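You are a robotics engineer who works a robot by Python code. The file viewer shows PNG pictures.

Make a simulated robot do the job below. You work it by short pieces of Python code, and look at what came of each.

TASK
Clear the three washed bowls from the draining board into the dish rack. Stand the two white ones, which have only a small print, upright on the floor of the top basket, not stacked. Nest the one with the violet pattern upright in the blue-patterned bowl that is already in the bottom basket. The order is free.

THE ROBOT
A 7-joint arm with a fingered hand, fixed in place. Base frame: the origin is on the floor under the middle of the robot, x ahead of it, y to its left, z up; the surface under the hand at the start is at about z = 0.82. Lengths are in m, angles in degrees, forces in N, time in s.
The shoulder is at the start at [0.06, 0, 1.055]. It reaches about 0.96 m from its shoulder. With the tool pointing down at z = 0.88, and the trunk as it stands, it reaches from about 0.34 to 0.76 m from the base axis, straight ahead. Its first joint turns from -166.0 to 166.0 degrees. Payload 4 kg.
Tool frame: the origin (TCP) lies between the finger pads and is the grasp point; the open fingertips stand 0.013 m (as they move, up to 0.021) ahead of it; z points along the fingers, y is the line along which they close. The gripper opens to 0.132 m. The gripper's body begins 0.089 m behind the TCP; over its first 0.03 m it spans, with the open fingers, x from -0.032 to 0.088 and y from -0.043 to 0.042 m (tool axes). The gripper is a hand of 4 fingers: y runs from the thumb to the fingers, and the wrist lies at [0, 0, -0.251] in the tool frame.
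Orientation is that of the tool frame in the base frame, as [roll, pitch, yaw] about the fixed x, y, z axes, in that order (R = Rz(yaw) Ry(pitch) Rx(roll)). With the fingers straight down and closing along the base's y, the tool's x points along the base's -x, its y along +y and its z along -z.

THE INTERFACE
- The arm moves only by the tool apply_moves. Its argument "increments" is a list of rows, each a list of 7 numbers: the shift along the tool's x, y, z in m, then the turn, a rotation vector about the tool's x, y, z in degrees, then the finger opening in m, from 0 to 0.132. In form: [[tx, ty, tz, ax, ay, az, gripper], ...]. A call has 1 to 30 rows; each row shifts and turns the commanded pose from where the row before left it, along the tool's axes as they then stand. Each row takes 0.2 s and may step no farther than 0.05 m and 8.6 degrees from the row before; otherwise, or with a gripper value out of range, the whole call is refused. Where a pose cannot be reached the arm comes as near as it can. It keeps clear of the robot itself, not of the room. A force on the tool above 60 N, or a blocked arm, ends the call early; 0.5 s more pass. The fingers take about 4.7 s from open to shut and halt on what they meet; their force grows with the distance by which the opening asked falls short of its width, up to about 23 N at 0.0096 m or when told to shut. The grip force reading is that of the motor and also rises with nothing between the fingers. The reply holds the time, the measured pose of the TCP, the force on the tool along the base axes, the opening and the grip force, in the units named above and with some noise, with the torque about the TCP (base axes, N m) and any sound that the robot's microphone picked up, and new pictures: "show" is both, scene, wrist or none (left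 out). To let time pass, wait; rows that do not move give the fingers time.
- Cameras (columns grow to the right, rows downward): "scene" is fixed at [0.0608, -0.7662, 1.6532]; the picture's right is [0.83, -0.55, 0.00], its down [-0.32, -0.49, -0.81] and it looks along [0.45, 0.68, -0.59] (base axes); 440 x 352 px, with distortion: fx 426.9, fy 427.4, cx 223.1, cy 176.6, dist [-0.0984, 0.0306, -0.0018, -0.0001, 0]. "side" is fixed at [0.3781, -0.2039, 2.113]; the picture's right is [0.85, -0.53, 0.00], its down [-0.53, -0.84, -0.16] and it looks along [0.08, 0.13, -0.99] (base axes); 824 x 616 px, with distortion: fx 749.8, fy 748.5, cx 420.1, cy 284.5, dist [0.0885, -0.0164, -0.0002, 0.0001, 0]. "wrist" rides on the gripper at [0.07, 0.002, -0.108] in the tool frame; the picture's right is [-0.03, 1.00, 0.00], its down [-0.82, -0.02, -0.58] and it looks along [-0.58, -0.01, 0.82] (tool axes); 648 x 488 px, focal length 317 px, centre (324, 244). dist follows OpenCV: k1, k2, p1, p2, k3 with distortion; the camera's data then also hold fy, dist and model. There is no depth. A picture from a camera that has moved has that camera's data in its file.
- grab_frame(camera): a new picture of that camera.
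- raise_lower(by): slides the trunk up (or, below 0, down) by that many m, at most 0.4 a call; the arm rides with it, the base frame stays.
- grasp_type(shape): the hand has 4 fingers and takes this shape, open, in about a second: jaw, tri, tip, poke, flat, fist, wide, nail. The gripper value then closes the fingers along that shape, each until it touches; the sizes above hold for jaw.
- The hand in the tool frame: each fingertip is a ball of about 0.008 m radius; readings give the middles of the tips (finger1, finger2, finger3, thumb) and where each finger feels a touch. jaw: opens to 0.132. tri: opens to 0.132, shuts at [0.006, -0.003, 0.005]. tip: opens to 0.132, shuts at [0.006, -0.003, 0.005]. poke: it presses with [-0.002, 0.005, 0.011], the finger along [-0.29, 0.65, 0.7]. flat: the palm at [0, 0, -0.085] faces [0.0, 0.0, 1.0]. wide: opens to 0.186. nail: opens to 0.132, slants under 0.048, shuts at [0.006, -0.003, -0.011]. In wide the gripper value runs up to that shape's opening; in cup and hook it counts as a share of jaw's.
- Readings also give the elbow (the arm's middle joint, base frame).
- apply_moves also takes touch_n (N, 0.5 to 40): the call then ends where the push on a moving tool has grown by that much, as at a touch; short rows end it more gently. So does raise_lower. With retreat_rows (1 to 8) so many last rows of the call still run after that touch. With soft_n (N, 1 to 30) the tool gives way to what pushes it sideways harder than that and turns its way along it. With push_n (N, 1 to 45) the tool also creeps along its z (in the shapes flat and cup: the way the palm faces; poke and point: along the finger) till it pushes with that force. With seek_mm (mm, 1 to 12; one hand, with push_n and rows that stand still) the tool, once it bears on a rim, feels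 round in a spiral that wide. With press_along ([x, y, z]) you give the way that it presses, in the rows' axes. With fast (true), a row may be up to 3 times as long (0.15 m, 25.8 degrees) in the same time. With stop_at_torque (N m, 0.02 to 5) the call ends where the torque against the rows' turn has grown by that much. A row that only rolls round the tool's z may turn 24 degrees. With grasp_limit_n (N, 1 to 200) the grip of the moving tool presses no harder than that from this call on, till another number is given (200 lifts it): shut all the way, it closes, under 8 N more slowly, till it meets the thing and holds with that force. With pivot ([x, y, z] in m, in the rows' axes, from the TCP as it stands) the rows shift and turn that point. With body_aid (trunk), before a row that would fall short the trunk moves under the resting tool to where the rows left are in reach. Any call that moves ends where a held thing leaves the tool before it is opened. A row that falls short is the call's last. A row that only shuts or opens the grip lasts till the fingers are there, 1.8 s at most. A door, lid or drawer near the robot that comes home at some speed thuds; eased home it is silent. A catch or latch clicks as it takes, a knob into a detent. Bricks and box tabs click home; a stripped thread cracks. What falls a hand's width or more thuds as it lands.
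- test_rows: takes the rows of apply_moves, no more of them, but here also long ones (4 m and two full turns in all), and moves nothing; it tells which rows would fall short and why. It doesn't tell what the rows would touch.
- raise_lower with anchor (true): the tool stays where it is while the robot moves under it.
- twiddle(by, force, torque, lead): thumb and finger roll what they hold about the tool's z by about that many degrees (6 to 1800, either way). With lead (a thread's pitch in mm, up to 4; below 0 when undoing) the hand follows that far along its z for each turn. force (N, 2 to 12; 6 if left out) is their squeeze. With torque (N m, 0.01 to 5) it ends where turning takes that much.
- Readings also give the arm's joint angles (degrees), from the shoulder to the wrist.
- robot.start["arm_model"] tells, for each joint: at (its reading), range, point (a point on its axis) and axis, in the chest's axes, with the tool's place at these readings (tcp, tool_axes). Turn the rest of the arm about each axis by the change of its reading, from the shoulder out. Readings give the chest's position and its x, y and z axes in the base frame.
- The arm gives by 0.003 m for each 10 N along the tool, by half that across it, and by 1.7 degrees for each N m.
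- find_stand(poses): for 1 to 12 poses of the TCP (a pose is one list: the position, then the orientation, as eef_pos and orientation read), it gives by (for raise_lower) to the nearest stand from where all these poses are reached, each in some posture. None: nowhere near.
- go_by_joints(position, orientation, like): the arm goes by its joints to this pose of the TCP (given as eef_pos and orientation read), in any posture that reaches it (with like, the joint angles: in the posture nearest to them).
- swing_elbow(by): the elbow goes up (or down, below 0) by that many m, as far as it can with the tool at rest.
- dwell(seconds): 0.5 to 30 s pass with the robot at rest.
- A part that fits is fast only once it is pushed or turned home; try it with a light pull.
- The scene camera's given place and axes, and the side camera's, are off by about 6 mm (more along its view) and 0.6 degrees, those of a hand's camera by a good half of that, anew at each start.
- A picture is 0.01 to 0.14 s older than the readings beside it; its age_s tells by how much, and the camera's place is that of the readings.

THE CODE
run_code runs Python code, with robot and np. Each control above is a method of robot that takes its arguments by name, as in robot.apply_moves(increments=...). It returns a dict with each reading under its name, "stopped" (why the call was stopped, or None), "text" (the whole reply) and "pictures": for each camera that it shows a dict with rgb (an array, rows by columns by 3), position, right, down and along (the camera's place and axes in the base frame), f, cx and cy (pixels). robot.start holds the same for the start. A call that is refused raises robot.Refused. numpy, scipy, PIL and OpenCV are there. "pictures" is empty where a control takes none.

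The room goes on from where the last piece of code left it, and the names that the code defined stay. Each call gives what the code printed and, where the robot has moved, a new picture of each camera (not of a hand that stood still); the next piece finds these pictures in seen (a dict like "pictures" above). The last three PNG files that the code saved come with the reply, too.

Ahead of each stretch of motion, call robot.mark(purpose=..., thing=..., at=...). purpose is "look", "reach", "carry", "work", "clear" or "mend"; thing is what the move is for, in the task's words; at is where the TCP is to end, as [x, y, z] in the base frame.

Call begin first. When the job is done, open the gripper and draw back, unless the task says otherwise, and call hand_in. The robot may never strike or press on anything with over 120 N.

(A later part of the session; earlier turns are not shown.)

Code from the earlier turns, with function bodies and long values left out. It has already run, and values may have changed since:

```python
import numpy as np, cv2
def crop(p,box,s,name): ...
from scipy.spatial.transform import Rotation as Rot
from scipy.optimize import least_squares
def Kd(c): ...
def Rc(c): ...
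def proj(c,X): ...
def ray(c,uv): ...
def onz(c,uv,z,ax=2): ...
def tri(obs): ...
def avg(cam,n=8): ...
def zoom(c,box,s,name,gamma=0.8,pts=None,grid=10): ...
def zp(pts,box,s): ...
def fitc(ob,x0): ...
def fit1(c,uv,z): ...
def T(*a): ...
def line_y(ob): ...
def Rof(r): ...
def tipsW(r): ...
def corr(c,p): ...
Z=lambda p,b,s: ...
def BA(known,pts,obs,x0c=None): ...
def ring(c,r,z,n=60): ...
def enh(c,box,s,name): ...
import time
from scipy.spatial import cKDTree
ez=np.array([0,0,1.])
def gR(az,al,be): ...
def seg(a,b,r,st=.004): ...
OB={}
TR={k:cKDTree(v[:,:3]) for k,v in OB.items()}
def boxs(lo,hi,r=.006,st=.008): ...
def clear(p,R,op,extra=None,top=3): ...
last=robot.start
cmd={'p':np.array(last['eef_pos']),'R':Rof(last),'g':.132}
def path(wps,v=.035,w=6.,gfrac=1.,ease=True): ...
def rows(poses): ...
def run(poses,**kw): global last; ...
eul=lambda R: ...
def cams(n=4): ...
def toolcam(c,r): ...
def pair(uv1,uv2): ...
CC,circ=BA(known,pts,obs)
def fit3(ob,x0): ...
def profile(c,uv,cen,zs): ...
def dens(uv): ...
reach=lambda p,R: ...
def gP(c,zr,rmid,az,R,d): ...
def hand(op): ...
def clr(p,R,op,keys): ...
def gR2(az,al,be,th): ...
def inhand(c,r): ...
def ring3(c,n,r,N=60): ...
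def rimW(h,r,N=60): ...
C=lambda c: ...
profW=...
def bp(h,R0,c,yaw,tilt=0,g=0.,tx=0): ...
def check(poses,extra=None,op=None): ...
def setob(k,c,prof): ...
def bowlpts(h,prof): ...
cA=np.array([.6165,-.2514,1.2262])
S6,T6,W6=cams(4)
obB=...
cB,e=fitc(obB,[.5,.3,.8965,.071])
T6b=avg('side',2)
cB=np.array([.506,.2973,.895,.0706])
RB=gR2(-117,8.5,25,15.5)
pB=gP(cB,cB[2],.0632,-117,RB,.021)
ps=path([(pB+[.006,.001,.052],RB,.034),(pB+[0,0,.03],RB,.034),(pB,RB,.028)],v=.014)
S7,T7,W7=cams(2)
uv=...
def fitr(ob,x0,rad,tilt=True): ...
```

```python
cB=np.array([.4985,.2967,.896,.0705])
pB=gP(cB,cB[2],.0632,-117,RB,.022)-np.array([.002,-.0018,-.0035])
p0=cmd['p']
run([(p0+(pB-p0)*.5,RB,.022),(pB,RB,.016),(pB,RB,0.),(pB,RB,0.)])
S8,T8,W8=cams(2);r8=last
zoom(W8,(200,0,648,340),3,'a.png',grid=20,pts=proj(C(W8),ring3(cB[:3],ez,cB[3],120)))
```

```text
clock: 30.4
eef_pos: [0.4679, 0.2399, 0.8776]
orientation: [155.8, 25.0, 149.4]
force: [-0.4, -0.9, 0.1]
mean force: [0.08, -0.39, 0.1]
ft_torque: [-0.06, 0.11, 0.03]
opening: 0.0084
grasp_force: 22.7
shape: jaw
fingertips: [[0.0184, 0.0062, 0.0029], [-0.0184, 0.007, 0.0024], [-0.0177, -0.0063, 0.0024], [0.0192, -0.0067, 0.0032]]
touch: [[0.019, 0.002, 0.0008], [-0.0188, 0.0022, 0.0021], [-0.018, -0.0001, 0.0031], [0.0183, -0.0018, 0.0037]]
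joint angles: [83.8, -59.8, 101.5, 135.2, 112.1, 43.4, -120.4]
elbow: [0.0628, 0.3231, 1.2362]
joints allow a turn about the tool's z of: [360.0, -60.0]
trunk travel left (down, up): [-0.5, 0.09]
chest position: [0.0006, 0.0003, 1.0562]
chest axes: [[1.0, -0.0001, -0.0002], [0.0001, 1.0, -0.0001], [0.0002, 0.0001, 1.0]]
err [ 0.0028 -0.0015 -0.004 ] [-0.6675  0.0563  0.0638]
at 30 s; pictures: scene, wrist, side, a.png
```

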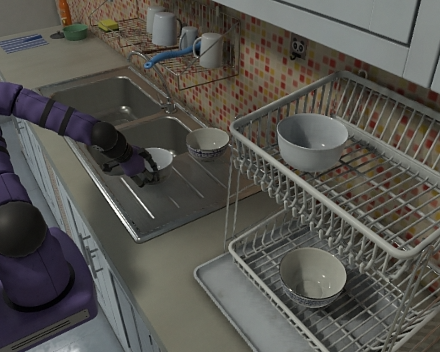

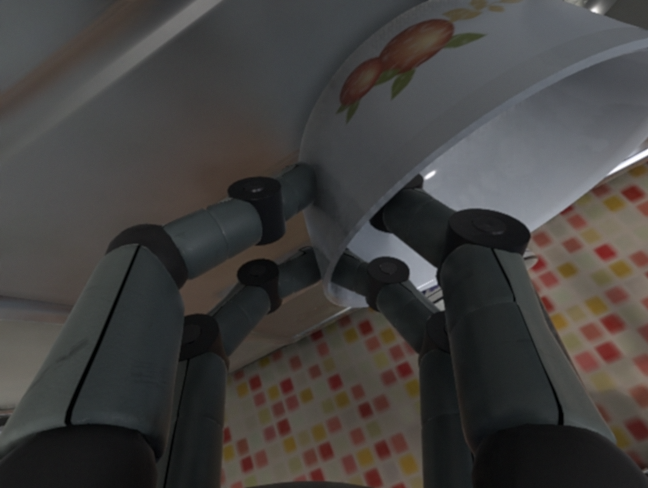

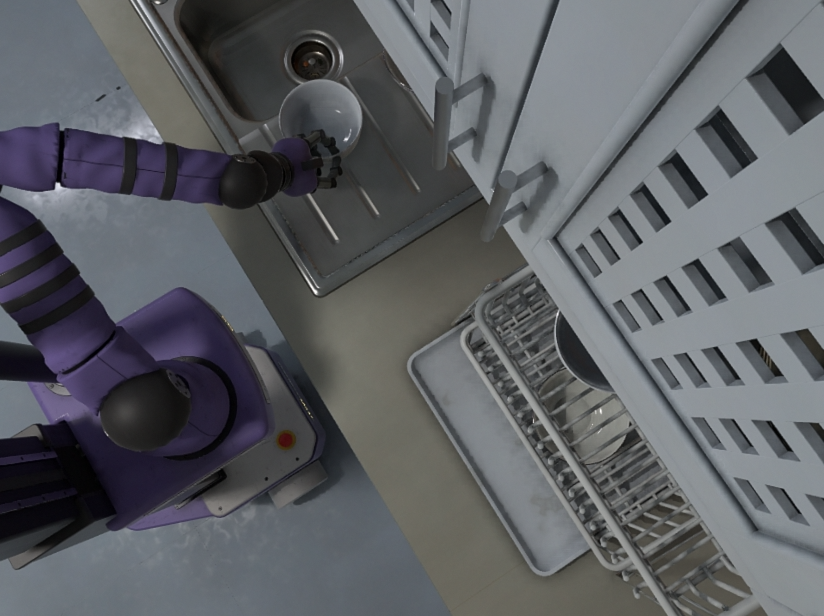

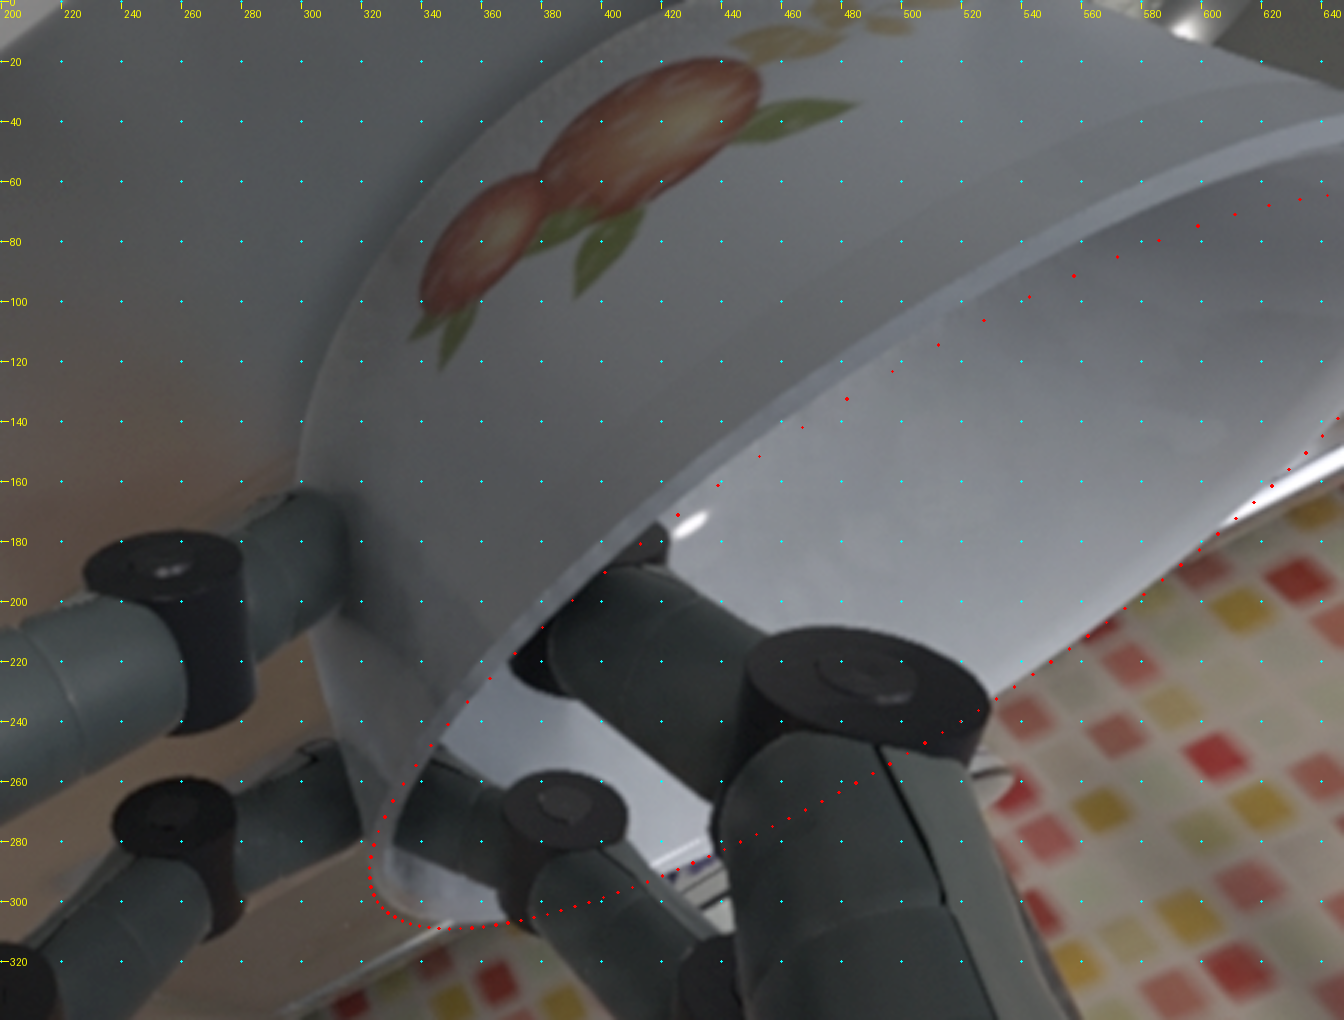

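```python
robot.mark(purpose='carry',thing='second white bowl',at=[.595,-.45,1.21])
run(path([(pB+[-.002,-.003,.025],RB,0.),(pB+[-.015,-.03,.10],RB,0.)],v=.02))
S9,T9,W9=cams(3);r9=last
zoom(W9,(200,0,648,340),3,'a.png',grid=20)
zoom(T9,(245,50,385,190),7,'b.png')
zoom(S9,(105,100,235,205),8,'c.png',gamma=.65,pts=proj(C(S9),ring3(circ['V'][:3],ez,circ['V'][3])))
```

```text
clock: 32.6
eef_pos: [0.4515, 0.2107, 0.9787]
orientation: [155.5, 25.1, 149.3]
force: [0.6, -1.4, -2.9]
ft_torque: [-0.15, 0.07, -0.02]
opening: 0.0079
grasp_force: 23.2
shape: jaw
fingertips: [[0.0184, 0.0062, 0.0029], [-0.0185, 0.0072, 0.0032], [-0.0177, -0.0063, 0.0024], [0.0192, -0.0067, 0.0032]]
touch: [[0.0189, 0.0019, 0.0008], [-0.019, 0.0028, 0.0023], [-0.0169, -0.0009, 0.0034], [0.0183, -0.0022, 0.005]]
joint angles: [74.2, -48.2, 83.4, 135.9, 87.7, 42.7, -109.5]
elbow: [0.0222, 0.2734, 1.3054]
joints allow a turn about the tool's z of: [280.0, -60.0]
trunk travel left (down, up): [-0.5, 0.09]
chest position: [0.0007, 0.0004, 1.0562]
chest axes: [[1.0, -0.0001, -0.0003], [0.0001, 1.0, -0.0002], [0.0003, 0.0002, 1.0]]
err [ 0.0014 -0.0007 -0.0029] [-0.4848 -0.1685  0.0896]
at 33 s; pictures: scene, wrist, side, a.png, b.png, c.png
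```

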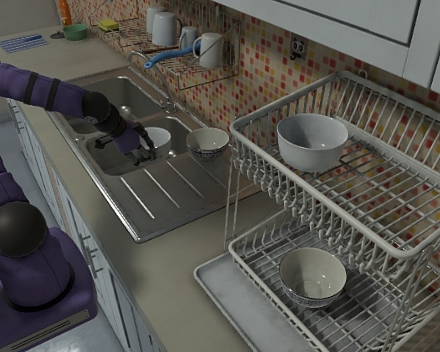

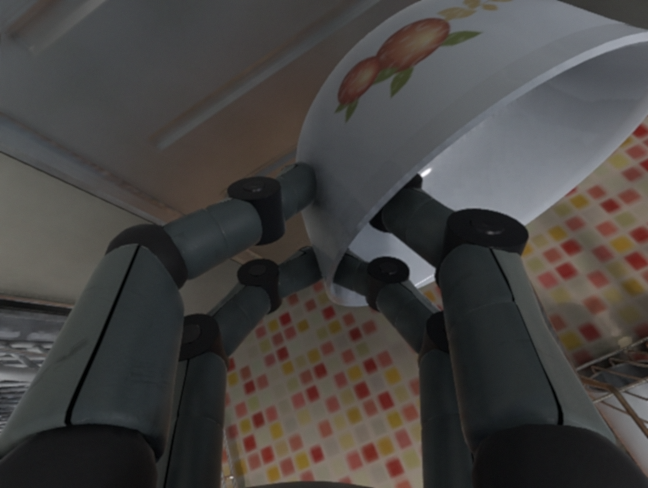

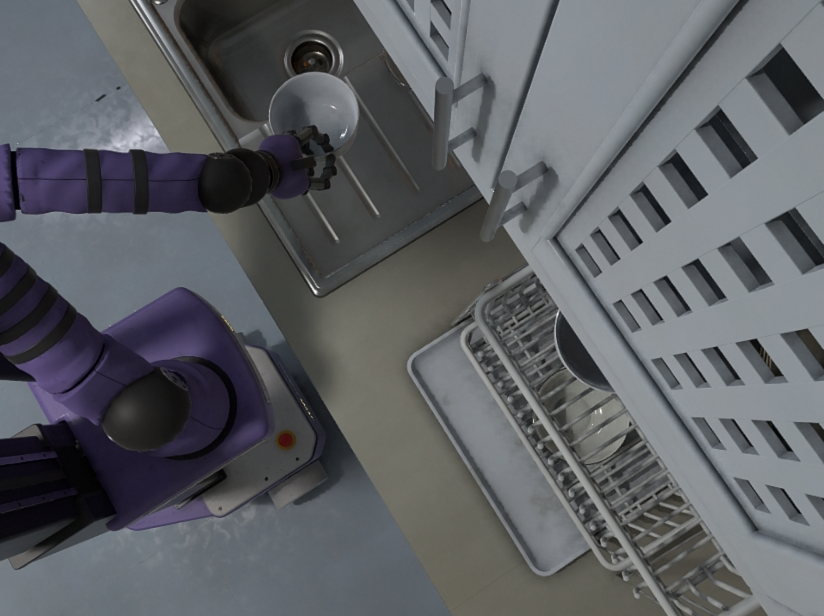

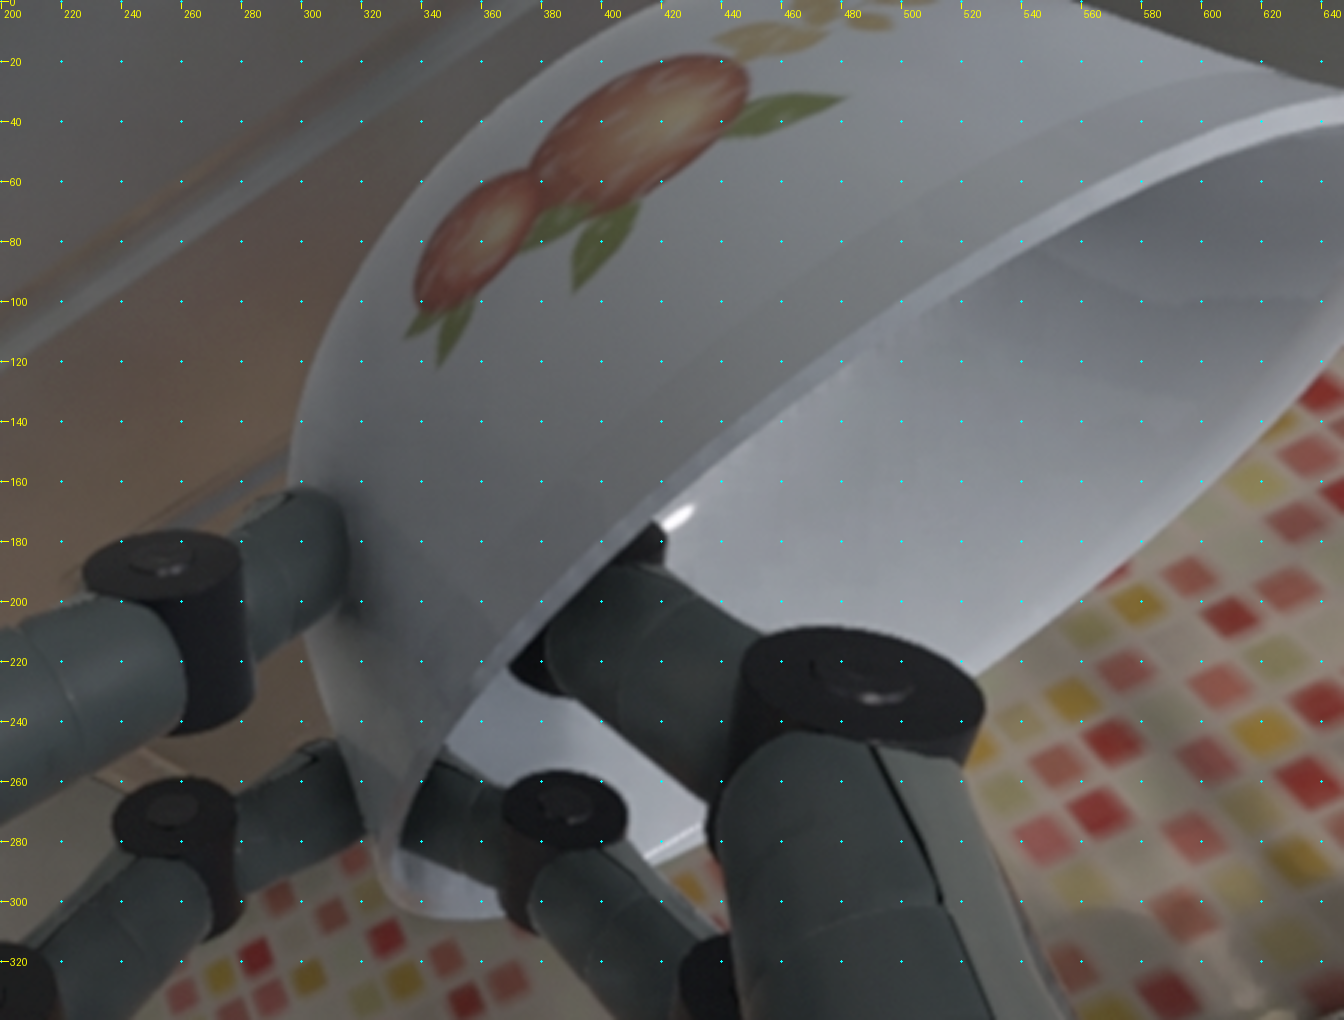

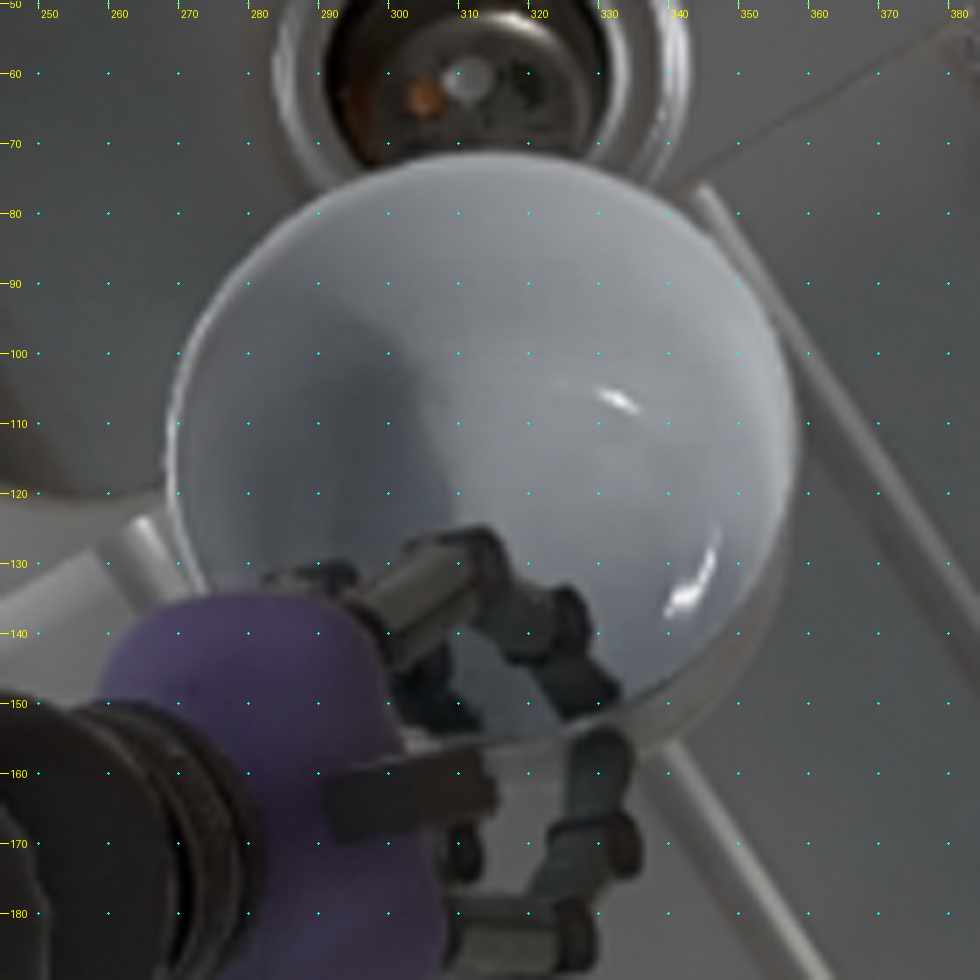

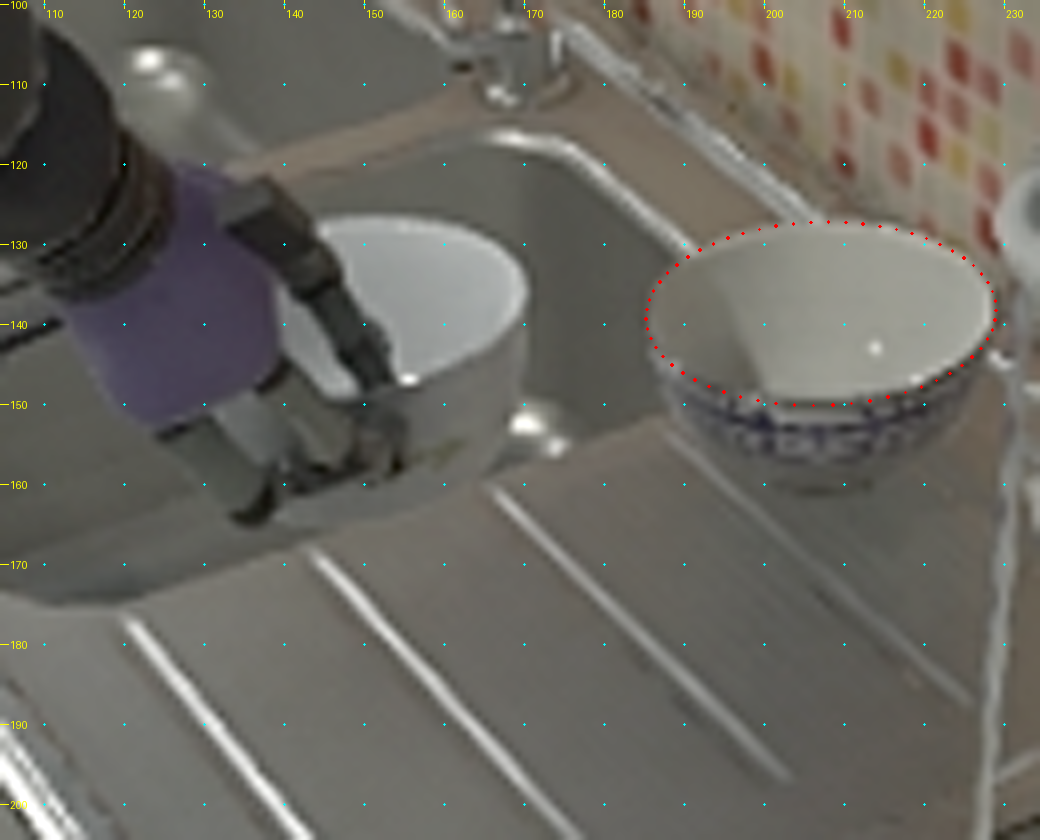

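```python
ob9=[(C(W9),zp([(1340,92),(1250,110),(1150,150),(1000,230),(800,368),(620,520),(480,668),(405,775),(378,850),(390,900),(460,920),(680,852),(990,665),(1130,560),(1250,448),(1340,348)],(200,0),3)),
(C(T9),zp([(197,585),(166,470),(180,370),(235,272),(320,195),(420,157),(500,150),(600,168),(700,225),(770,320),(797,420),(785,530),(735,620),(650,690),(540,738)],(245,50),7)),
(C(S9),zp([(325,222),(390,214),(460,222),(512,252),(528,290),(505,335),(450,370)],(105,100),8))]
x,e=fitr(ob9,[.478,.268,.996],.0705);print(x,e,fitr(ob9[:1],[.478,.268,.996],.0705))
def mkh(x,r,rad):
    R=Rof(r);n=np.array([x[3],x[4],1]);n/=np.linalg.norm(n)
    h=dict(c=R.T@(x[:3]-np.array(r['eef_pos'])),n=R.T@n,r=rad)
    ax=np.cross(n,ez); return h,Rot.from_rotvec(ax/np.linalg.norm(ax)*np.arccos(n[2])).as_matrix()@R
hB,RBl=mkh(x,r9,.0705)
OB.pop('B');TR.pop('B');BP=bowlpts(hB,profW)
for cy in(-.409,-.429):
  for yaw in(-30,-36,-42):
    for cx in(.645,.655):
        p,R,g=bp(hB,RBl,(cx,cy,1.226),yaw);print(cy,yaw,cx,p,reach(p,R),clear(p,R,.024,BP,4))
```

```text
[ 0.4789  0.2707  0.9931 -0.0014  0.0515] 0.4785577916393366 (array([0.4784, 0.2707, 0.9932, 0.0019, 0.0514]), np.float64(0.4993923199674528))
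-0.409 -30 0.645 [ 0.5916 -0.4466  1.2085] 0.676 [(0.011, 'fing', 'toprail'), (0.017, 'cam', 'toprail'), (0.019, 'bowl', 'A'), (0.028, 'fing', 'hooks')]
-0.409 -30 0.655 [ 0.6016 -0.4466  1.2085] 0.682 [(0.019, 'cam', 'toprail'), (0.021, 'bowl', 'A'), (0.021, 'fing', 'toprail'), (0.034, 'fing', 'hooks')]
-0.409 -36 0.645 [ 0.588  -0.4408  1.2085] 0.663 [(0.008, 'fing', 'toprail'), (0.018, 'cam', 'toprail'), (0.019, 'bowl', 'A'), (0.026, 'fing', 'hooks')]
-0.409 -36 0.655 [ 0.598  -0.4408  1.2085] 0.669 [(0.017, 'fing', 'toprail'), (0.02, 'cam', 'toprail'), (0.021, 'bowl', 'A'), (0.032, 'fing', 'hooks')]
-0.409 -42 0.645 [ 0.585  -0.4346  1.2085] 0.652 [(0.005, 'fing', 'toprail'), (0.019, 'bowl', 'A'), (0.019, 'cam', 'toprail'), (0.025, 'fing', 'hooks')]
-0.409 -42 0.655 [ 0.595  -0.4346  1.2085] 0.658 [(0.015, 'fing', 'toprail'), (0.021, 'bowl', 'A'), (0.023, 'cam', 'toprail'), (0.03, 'fing', 'hooks')]
-0.429 -30 0.645 [ 0.5916 -0.4666  1.2085] 0.689 [(0.011, 'fing', 'toprail'), (0.017, 'cam', 'toprail'), (0.028, 'fing', 'hooks'), (0.031, 'palm', 'toprail')]
-0.429 -30 0.655 [ 0.6016 -0.4666  1.2085] 0.694 [(0.019, 'cam', 'toprail'), (0.021, 'fing', 'toprail'), (0.034, 'fing', 'hooks'), (0.034, 'palm', 'toprail')]
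-0.429 -36 0.645 [ 0.588  -0.4608  1.2085] 0.675 [(0.008, 'fing', 'toprail'), (0.018, 'cam', 'toprail'), (0.026, 'fing', 'hooks'), (0.031, 'palm', 'toprail')]
-0.429 -36 0.655 [ 0.598  -0.4608  1.2085] 0.681 [(0.017, 'fing', 'toprail'), (0.02, 'cam', 'toprail'), (0.032, 'fing', 'hooks'), (0.034, 'palm', 'toprail')]
-0.429 -42 0.645 [ 0.585  -0.4546  1.2085] 0.664 [(0.005, 'fing', 'toprail'), (0.019, 'cam', 'toprail'), (0.025, 'fing', 'hooks'), (0.031, 'palm', 'toprail')]
-0.429 -42 0.655 [ 0.595  -0.4546  1.2085] 0.67 [(0.015, 'fing', 'toprail'), (0.023, 'cam', 'toprail'), (0.03, 'fing', 'hooks'), (0.033, 'palm', 'toprail')]
at 33 s; pictures: none, as the robot has not moved
```

```python
wa=[bp(hB,RBl,(.455,.13,1.16),-8),bp(hB,RBl,(.42,-.05,1.30),-18,2),bp(hB,RBl,(.445,-.25,1.335),-30,5),bp(hB,RBl,(.54,-.385,1.33),-39,8)]
wb=[bp(hB,RBl,(.595,-.408,1.295),-38,7),bp(hB,RBl,(.635,-.41,1.262),-37,3),bp(hB,RBl,(.655,-.41,1.237),-37)]
check(path(wa+wb,v=.035),BP)
```

```text
0 [0.4485 0.2037 0.9924] 0.332 [(0.106, 'bowl', 'shelf'), (0.119, 'bowl', 'V'), (0.169, 'fing', 'shelf')]
1 [0.4452 0.1881 1.0136] 0.332 [(0.098, 'bowl', 'shelf'), (0.136, 'bowl', 'V'), (0.177, 'fing', 'shelf')]
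2 [0.4406 0.1672 1.0407] 0.334 [(0.096, 'bowl', 'shelf'), (0.159, 'bowl', 'V'), (0.188, 'fing', 'shelf')]
3 [0.4358 0.1455 1.0671] 0.339 [(0.106, 'bowl', 'shelf'), (0.185, 'bowl', 'V'), (0.206, 'fing', 'shelf')]
4 [0.4307 0.123  1.0928] 0.345 [(0.124, 'bowl', 'shelf'), (0.204, 'fing', 'posts'), (0.213, 'bowl', 'V')]
5 [0.4253 0.0998 1.1178] 0.355 [(0.143, 'bowl', 'shelf'), (0.189, 'fing', 'posts'), (0.197, 'palm', 'toprail')]
6 [0.4197 0.0758 1.1419] 0.366 [(0.166, 'bowl', 'shelf'), (0.174, 'fing', 'posts'), (0.175, 'fing', 'toprail')]
7 [0.4131 0.0519 1.1659] 0.379 [(0.156, 'fing', 'toprail'), (0.159, 'bowl', 'posts'), (0.159, 'fing', 'posts')]
8 [0.4052 0.0283 1.1899] 0.393 [(0.139, 'bowl', 'posts'), (0.14, 'fing', 'toprail'), (0.142, 'bowl', 'toprail')]
9 [0.397  0.0044 1.2134] 0.408 [(0.12, 'bowl', 'posts'), (0.12, 'bowl', 'toprail'), (0.125, 'fing', 'toprail')]
10 [ 0.3889 -0.0206  1.2358] 0.425 [(0.101, 'bowl', 'toprail'), (0.102, 'bowl', 'posts'), (0.117, 'fing', 'toprail')]
11 [ 0.3819 -0.0475  1.2562] 0.441 [(0.08, 'bowl', 'toprail'), (0.085, 'bowl', 'posts'), (0.109, 'fing', 'toprail')]
12 [ 0.3772 -0.0772  1.2732] 0.457 [(0.06, 'bowl', 'toprail'), (0.067, 'bowl', 'posts'), (0.103, 'bowl', 'hooks')]
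13 [ 0.3763 -0.1097  1.2844] 0.472 [(0.041, 'bowl', 'toprail'), (0.05, 'bowl', 'posts'), (0.086, 'bowl', 'hooks')]
14 [ 0.3775 -0.1431  1.293 ] 0.486 [(0.029, 'bowl', 'toprail'), (0.039, 'bowl', 'posts'), (0.074, 'bowl', 'hooks')]
15 [ 0.3797 -0.1768  1.3003] 0.5 [(0.024, 'bowl', 'toprail'), (0.038, 'bowl', 'posts'), (0.066, 'bowl', 'hooks')]
16 [ 0.3828 -0.2107  1.3062] 0.515 [(0.028, 'bowl', 'toprail'), (0.048, 'bowl', 'posts'), (0.068, 'bowl', 'hooks')]
17 [ 0.3868 -0.2447  1.3106] 0.53 [(0.031, 'bowl', 'toprail'), (0.065, 'bowl', 'posts'), (0.071, 'bowl', 'hooks')]
18 [ 0.3918 -0.2787  1.3128] 0.544 [(0.032, 'bowl', 'toprail'), (0.066, 'bowl', 'A'), (0.072, 'bowl', 'hooks')]
19 [ 0.4008 -0.312   1.3127] 0.558 [(0.032, 'bowl', 'toprail'), (0.06, 'bowl', 'A'), (0.072, 'bowl', 'hooks')]
20 [ 0.417  -0.3424  1.3117] 0.574 [(0.031, 'bowl', 'toprail'), (0.053, 'bowl', 'A'), (0.071, 'bowl', 'hooks')]
21 [ 0.4375 -0.3701  1.3101] 0.59 [(0.028, 'bowl', 'toprail'), (0.049, 'bowl', 'A'), (0.067, 'bowl', 'hooks')]
22 [ 0.4612 -0.3951  1.3077] 0.607 [(0.023, 'bowl', 'toprail'), (0.048, 'bowl', 'A'), (0.062, 'bowl', 'hooks')]
23 [ 0.4881 -0.4162  1.3037] 0.626 [(0.03, 'bowl', 'toprail'), (0.048, 'bowl', 'A'), (0.055, 'fing', 'toprail')]
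24 [ 0.5151 -0.4307  1.2884] 0.638 [(0.033, 'bowl', 'toprail'), (0.037, 'fing', 'toprail'), (0.039, 'bowl', 'A')]
25 [ 0.5424 -0.4381  1.2686] 0.646 [(0.023, 'fing', 'toprail'), (0.029, 'bowl', 'A'), (0.045, 'bowl', 'toprail')]
26 [ 0.5704 -0.4406  1.2486] 0.661 [(0.021, 'fing', 'toprail'), (0.024, 'bowl', 'A'), (0.051, 'fing', 'hooks')]
27 [ 0.5892 -0.4408  1.23  ] 0.67 [(0.022, 'fing', 'toprail'), (0.024, 'bowl', 'A'), (0.037, 'cam', 'toprail')]
28 [ 0.5974 -0.4408  1.2195] 0.673 [(0.023, 'bowl', 'A'), (0.025, 'fing', 'toprail'), (0.031, 'cam', 'toprail')]
every row is in reach
fingertips at the last pose, as now bent (base frame): [[0.598, -0.422, 1.213], [0.61, -0.453, 1.228], [0.6, -0.459, 1.224], [0.587, -0.428, 1.207]]
at 33 s; pictures: scene, wrist, side
```

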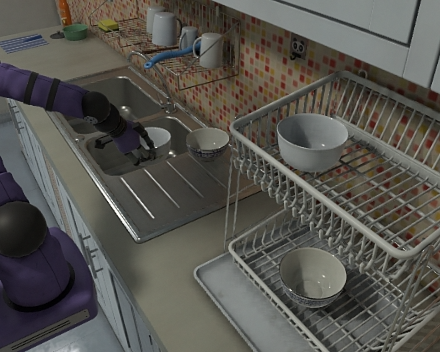

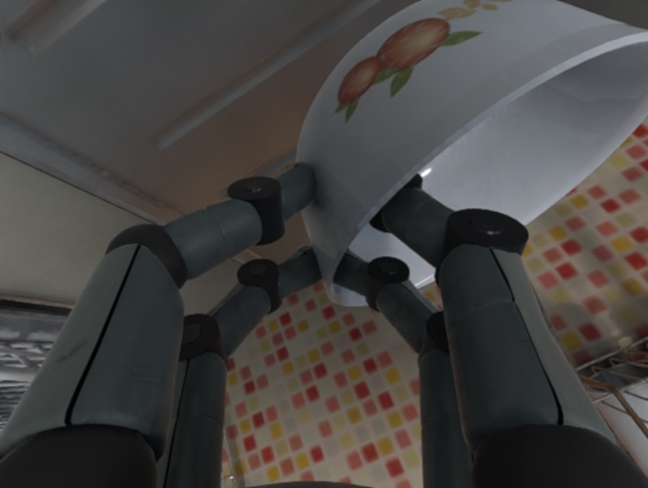

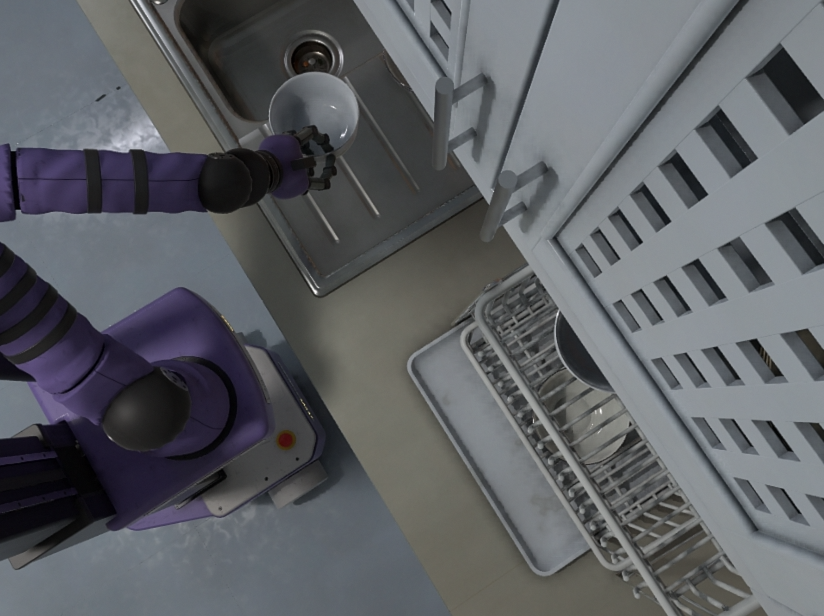

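```python
wa=[bp(hB,RBl,(.455,.13,1.17),-8),bp(hB,RBl,(.42,-.05,1.315),-18,2),bp(hB,RBl,(.445,-.25,1.348),-30,5),bp(hB,RBl,(.54,-.387,1.336),-39,8)]
run(path(wa,v=.035))
S10,T10,W10=cams(3);r10=last
zoom(W10,(0,0,648,488),2,'a.png',grid=20,gamma=.6,pts=proj(C(W10),np.r_[rimW(hB,r10,120),seg((.51,-.409,1.151),(.76,-.409,1.151),0,.01)[:,:3],seg((.4915,-.35,1.216),(.4915,-.55,1.216),0,.01)[:,:3]]))
zoom(S10,(180,0,440,260),4,'b.png',grid=20,pts=proj(C(S10),np.r_[rimW(hB,r10),ring3(cA,ez,.0705)]))
```

```text
clock: 38.0
eef_pos: [0.4839, -0.4142, 1.3119]
orientation: [144.5, 26.2, 105.7]
force: [0.0, 0.7, -2.6]
ft_torque: [-0.06, 0.13, -0.01]
opening: 0.0075
grasp_force: 22.4
shape: jaw
fingertips: [[0.0184, 0.0062, 0.0029], [-0.0185, 0.0072, 0.0032], [-0.0177, -0.0063, 0.0024], [0.0181, -0.008, 0.0033]]
touch: [[0.0189, 0.001, 0.0008], [-0.0193, 0.0022, 0.0024], [-0.0169, -0.0017, 0.004], [0.0178, -0.0027, 0.0049]]
joint angles: [71.5, 15.4, 23.4, 66.0, 18.9, 64.1, -77.9]
elbow: [0.1148, -0.12, 1.401]
joints allow a turn about the tool's z of: [260.0, -100.0]
trunk travel left (down, up): [-0.5, 0.09]
chest position: [0.0006, 0.0002, 1.0561]
chest axes: [[1.0, -0.0001, -0.0002], [0.0001, 1.0, 0.0], [0.0002, 0.0, 1.0]]
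err [-0.0005  0.0016  0.0013] [-0.3192  0.0243 -0.0172]
at 38 s; pictures: scene, wrist, side, a.png, b.png
```

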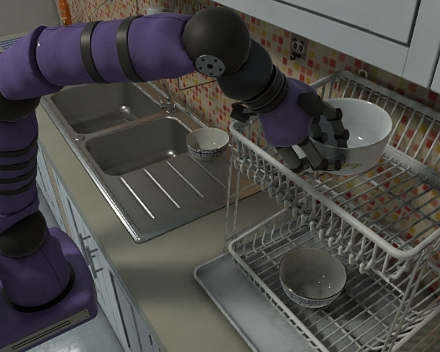

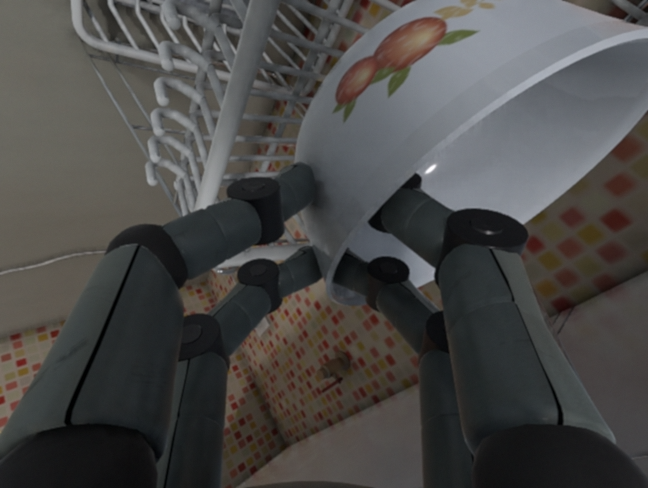

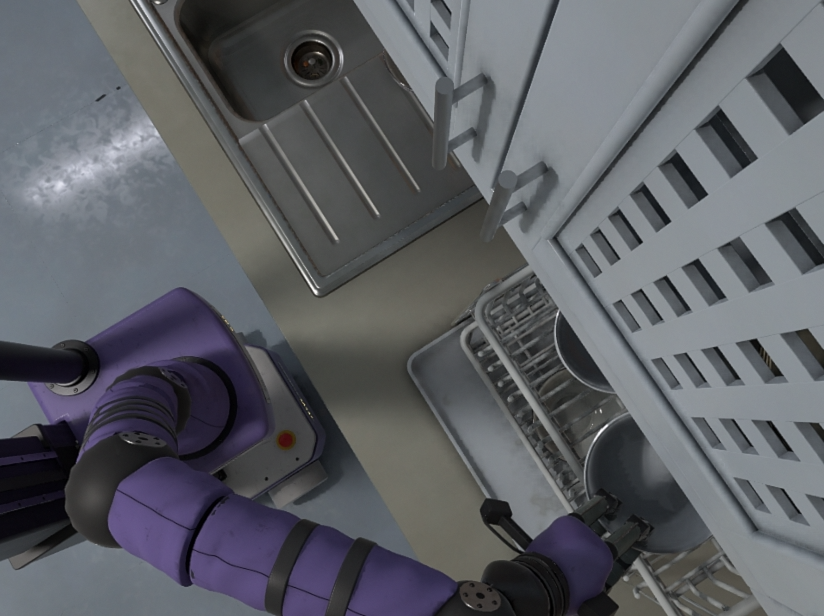

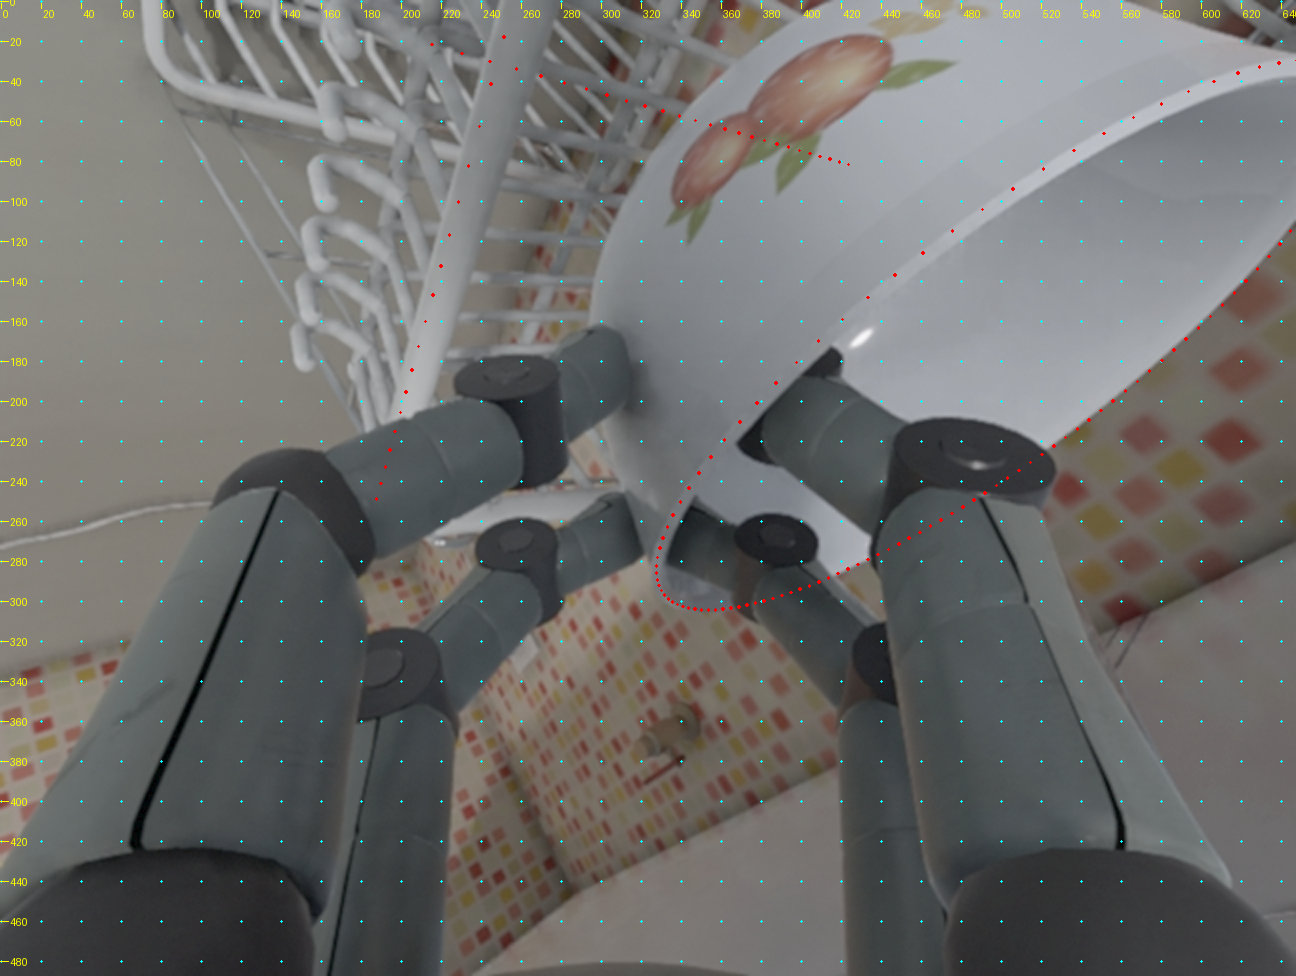

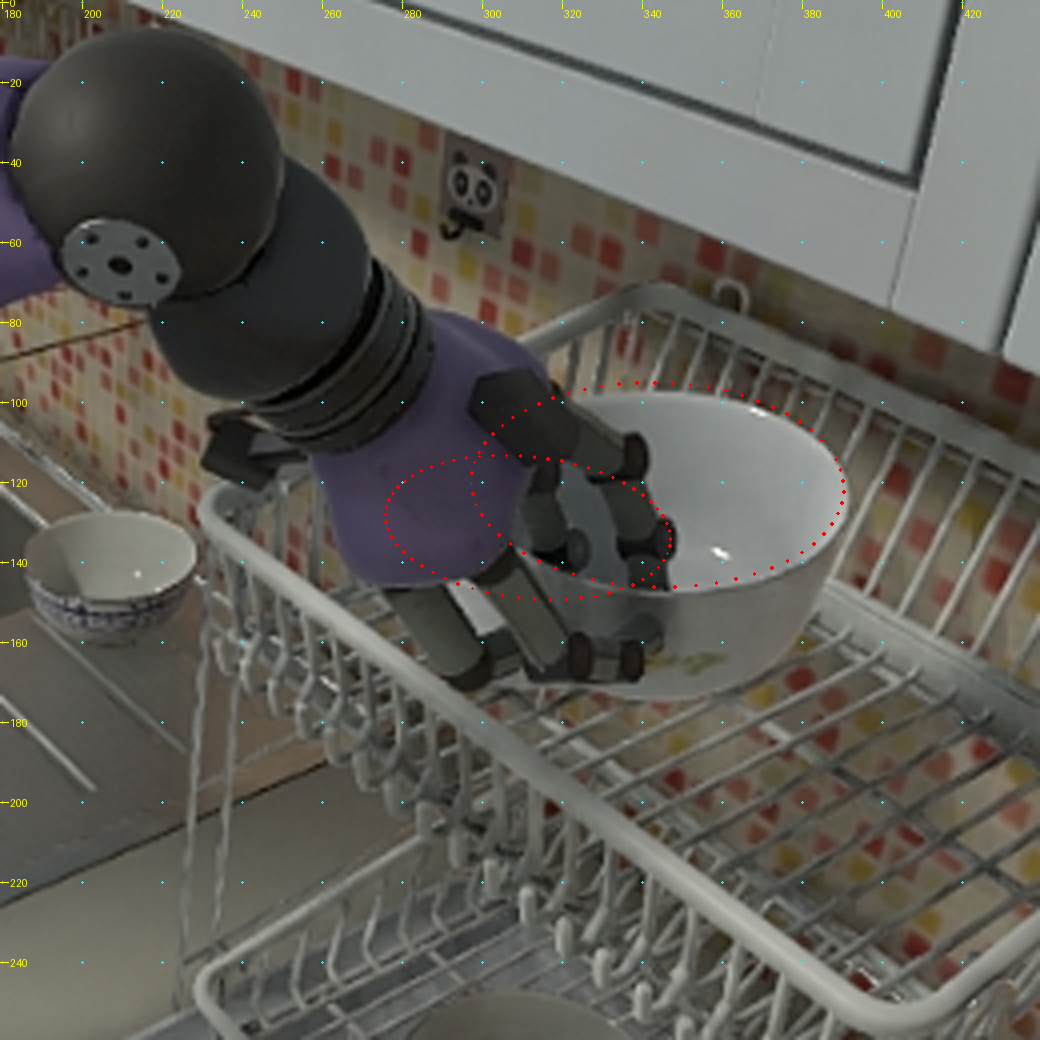

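```python
wb=[bp(hB,RBl,(.597,-.409,1.299),-38,7),bp(hB,RBl,(.637,-.411,1.266),-37,3.5),bp(hB,RBl,(.657,-.411,1.239),-37,.7)]
ps=path(wb,v=.02);check(ps,BP)
run(ps)
run(path([bp(hB,RBl,(.657,-.411,1.218),-37,.7)],v=.0025,ease=False),touch_n=2.5)
print('rim centre',np.array(last['eef_pos'])+Rof(last)@hB['c'],Rof(last)@hB['n'])
```

```text
0 [ 0.4898 -0.4189  1.3075] 0.631 [(0.034, 'bowl', 'toprail'), (0.052, 'bowl', 'A'), (0.059, 'fing', 'toprail')]
1 [ 0.5008 -0.4249  1.301 ] 0.635 [(0.035, 'bowl', 'toprail'), (0.048, 'bowl', 'A'), (0.052, 'fing', 'toprail')]
2 [ 0.5153 -0.4316  1.2921] 0.641 [(0.036, 'bowl', 'toprail'), (0.041, 'fing', 'toprail'), (0.042, 'bowl', 'A')]
3 [ 0.53   -0.4365  1.2824] 0.646 [(0.032, 'fing', 'toprail'), (0.037, 'bowl', 'A'), (0.041, 'bowl', 'toprail')]
4 [ 0.5449 -0.4392  1.2722] 0.65 [(0.028, 'fing', 'toprail'), (0.032, 'bowl', 'A'), (0.048, 'bowl', 'toprail')]
5 [ 0.5599 -0.4407  1.262 ] 0.657 [(0.027, 'fing', 'toprail'), (0.028, 'bowl', 'A'), (0.05, 'palm', 'cab')]
6 [ 0.5744 -0.4417  1.2508] 0.664 [(0.025, 'fing', 'toprail'), (0.026, 'bowl', 'A'), (0.048, 'palm', 'cab')]
7 [ 0.5872 -0.4418  1.2379] 0.669 [(0.024, 'fing', 'toprail'), (0.026, 'bowl', 'A'), (0.041, 'wrist', 'cab')]
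8 [ 0.5957 -0.4418  1.2267] 0.672 [(0.025, 'bowl', 'A'), (0.026, 'fing', 'toprail'), (0.035, 'cam', 'toprail')]
9 [ 0.5996 -0.4418  1.2208] 0.674 [(0.025, 'bowl', 'A'), (0.027, 'fing', 'toprail'), (0.032, 'cam', 'toprail')]
every row is in reach
fingertips at the last pose, as now bent (base frame): [[0.6, -0.423, 1.215], [0.612, -0.453, 1.23], [0.602, -0.46, 1.225], [0.589, -0.43, 1.209]]
clock: 40.5
eef_pos: [0.5995, -0.4413, 1.2224]
orientation: [152.1, 24.1, 110.8]
force: [-0.2, 0.1, -2.1]
ft_torque: [-0.05, 0.15, -0.02]
opening: 0.0075
grasp_force: 23.2
shape: jaw
fingertips: [[0.0184, 0.0062, 0.0029], [-0.0185, 0.0072, 0.0032], [-0.0177, -0.0063, 0.0024], [0.0181, -0.008, 0.0033]]
touch: [[0.019, 0.0013, 0.0013], [-0.0191, 0.0021, 0.0021], [-0.0177, -0.0021, 0.005], [0.0177, -0.0027, 0.0053]]
joint angles: [54.3, 35.7, 21.0, 46.5, 1.9, 65.9, -67.8]
elbow: [0.2155, -0.1924, 1.3335]
joints allow a turn about the tool's z of: [250.0, -110.0]
trunk travel left (down, up): [-0.5, 0.09]
chest position: [0.0006, 0.0002, 1.0556]
chest axes: [[1.0, -0.0001, -0.0002], [0.0001, 1.0, 0.0], [0.0002, 0.0, 1.0]]
err [-0.0001  0.0005  0.0016] [-0.3372 -0.0963 -0.1081]
clock: 42.5
eef_pos: [0.5999, -0.4418, 1.2091]
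orientation: [151.9, 24.2, 110.8]
force: [-0.6, 0.0, -1.1]
ft_torque: [-0.05, 0.11, -0.03]
opening: 0.0075
grasp_force: 23.2
shape: jaw
fingertips: [[0.0184, 0.0062, 0.0029], [-0.0185, 0.0072, 0.0032], [-0.0177, -0.0063, 0.0024], [0.0181, -0.008, 0.0033]]
touch: [[0.0187, 0.0009, 0.0014], [-0.0183, 0.0024, 0.0022], [-0.0175, -0.002, 0.0025], [0.0182, -0.0034, 0.005]]
joint angles: [54.9, 35.1, 21.1, 50.0, 2.4, 63.1, -68.3]
elbow: [0.2097, -0.1898, 1.3353]
joints allow a turn about the tool's z of: [250.0, -110.0]
trunk travel left (down, up): [-0.5, 0.09]
chest position: [0.0007, 0.0001, 1.0556]
chest axes: [[1.0, -0.0001, -0.0003], [0.0001, 1.0, 0.0001], [0.0003, -0.0001, 1.0]]
stopped in row 8: the force on the tool changed by as much as was asked; the commanded pose now lies on the row's line, as far along as the tool got
err [ 0.0003 -0.      0.0093] [-0.3656 -0.3027 -0.0268]
rim centre [ 0.6572 -0.4109  1.2274] [-0.0175  0.0064  0.9998]
at 43 s; pictures: scene, wrist, side
```

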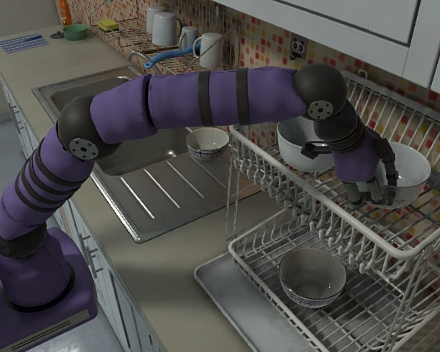

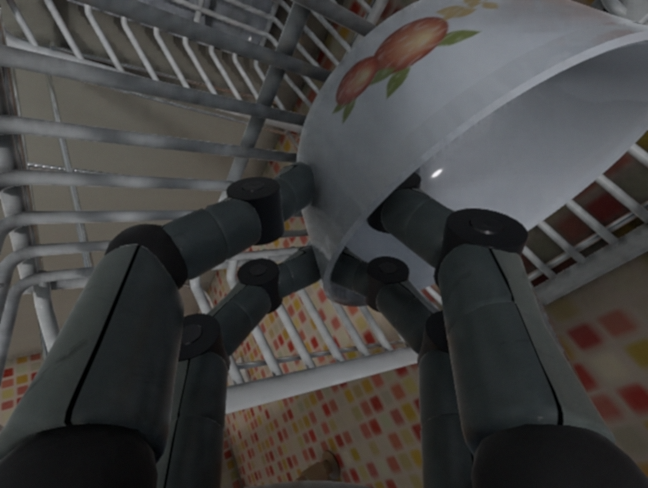

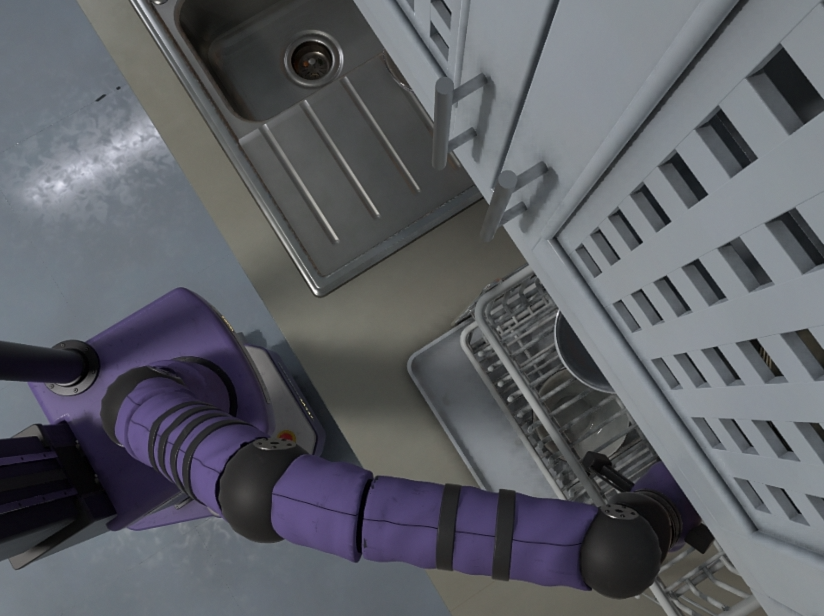

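```python
p0,R0=cmd['p'].copy(),cmd['R'].copy()
robot.mark(purpose='clear',thing='second white bowl',at=[.47,-.38,1.31])
run([(p0,R0,.026)])
S11,T11,W11=cams(3);r11=last
cB2=np.array([.657,-.411,1.2265])
zoom(W11,(200,0,648,340),2,'a.png',grid=20,pts=proj(C(W11),ring3(cB2,ez,.0705,120)))
zoom(S9,(178,120,236,170),20,'b.png',gamma=.7,pts=proj(C(S9),ring3(circ['V'][:3],ez,circ['V'][3])))
zoom(S9,(270,238,356,314),14,'c.png',gamma=.7,pts=proj(C(S9),ring3(circ['U'][:3],ez,circ['U'][3])))
```

```text
clock: 43.8
eef_pos: [0.5996, -0.4413, 1.2095]
orientation: [151.9, 24.2, 110.8]
force: [0.6, 0.1, -0.1]
mean force: [0.16, 0.39, -0.37]
ft_torque: [0.01, -0.02, 0.0]
opening: 0.0269
grasp_force: 0.3
shape: jaw
fingertips: [[0.0178, 0.0207, 0.0051], [-0.0177, 0.0204, 0.0043], [-0.018, -0.0199, 0.0053], [0.0186, -0.0205, 0.0048]]
joint angles: [54.9, 35.0, 21.1, 50.1, 2.4, 63.1, -68.3]
elbow: [0.2066, -0.1902, 1.3376]
joints allow a turn about the tool's z of: [250.0, -110.0]
trunk travel left (down, up): [-0.5, 0.09]
chest position: [0.0006, 0.0001, 1.0557]
chest axes: [[1.0, -0.0001, -0.0001], [0.0001, 1.0, 0.0], [0.0001, 0.0, 1.0]]
err [-0.0003  0.0005  0.0004] [0. 0. 0.]
at 44 s; pictures: scene, wrist, side, a.png, b.png, c.png
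```

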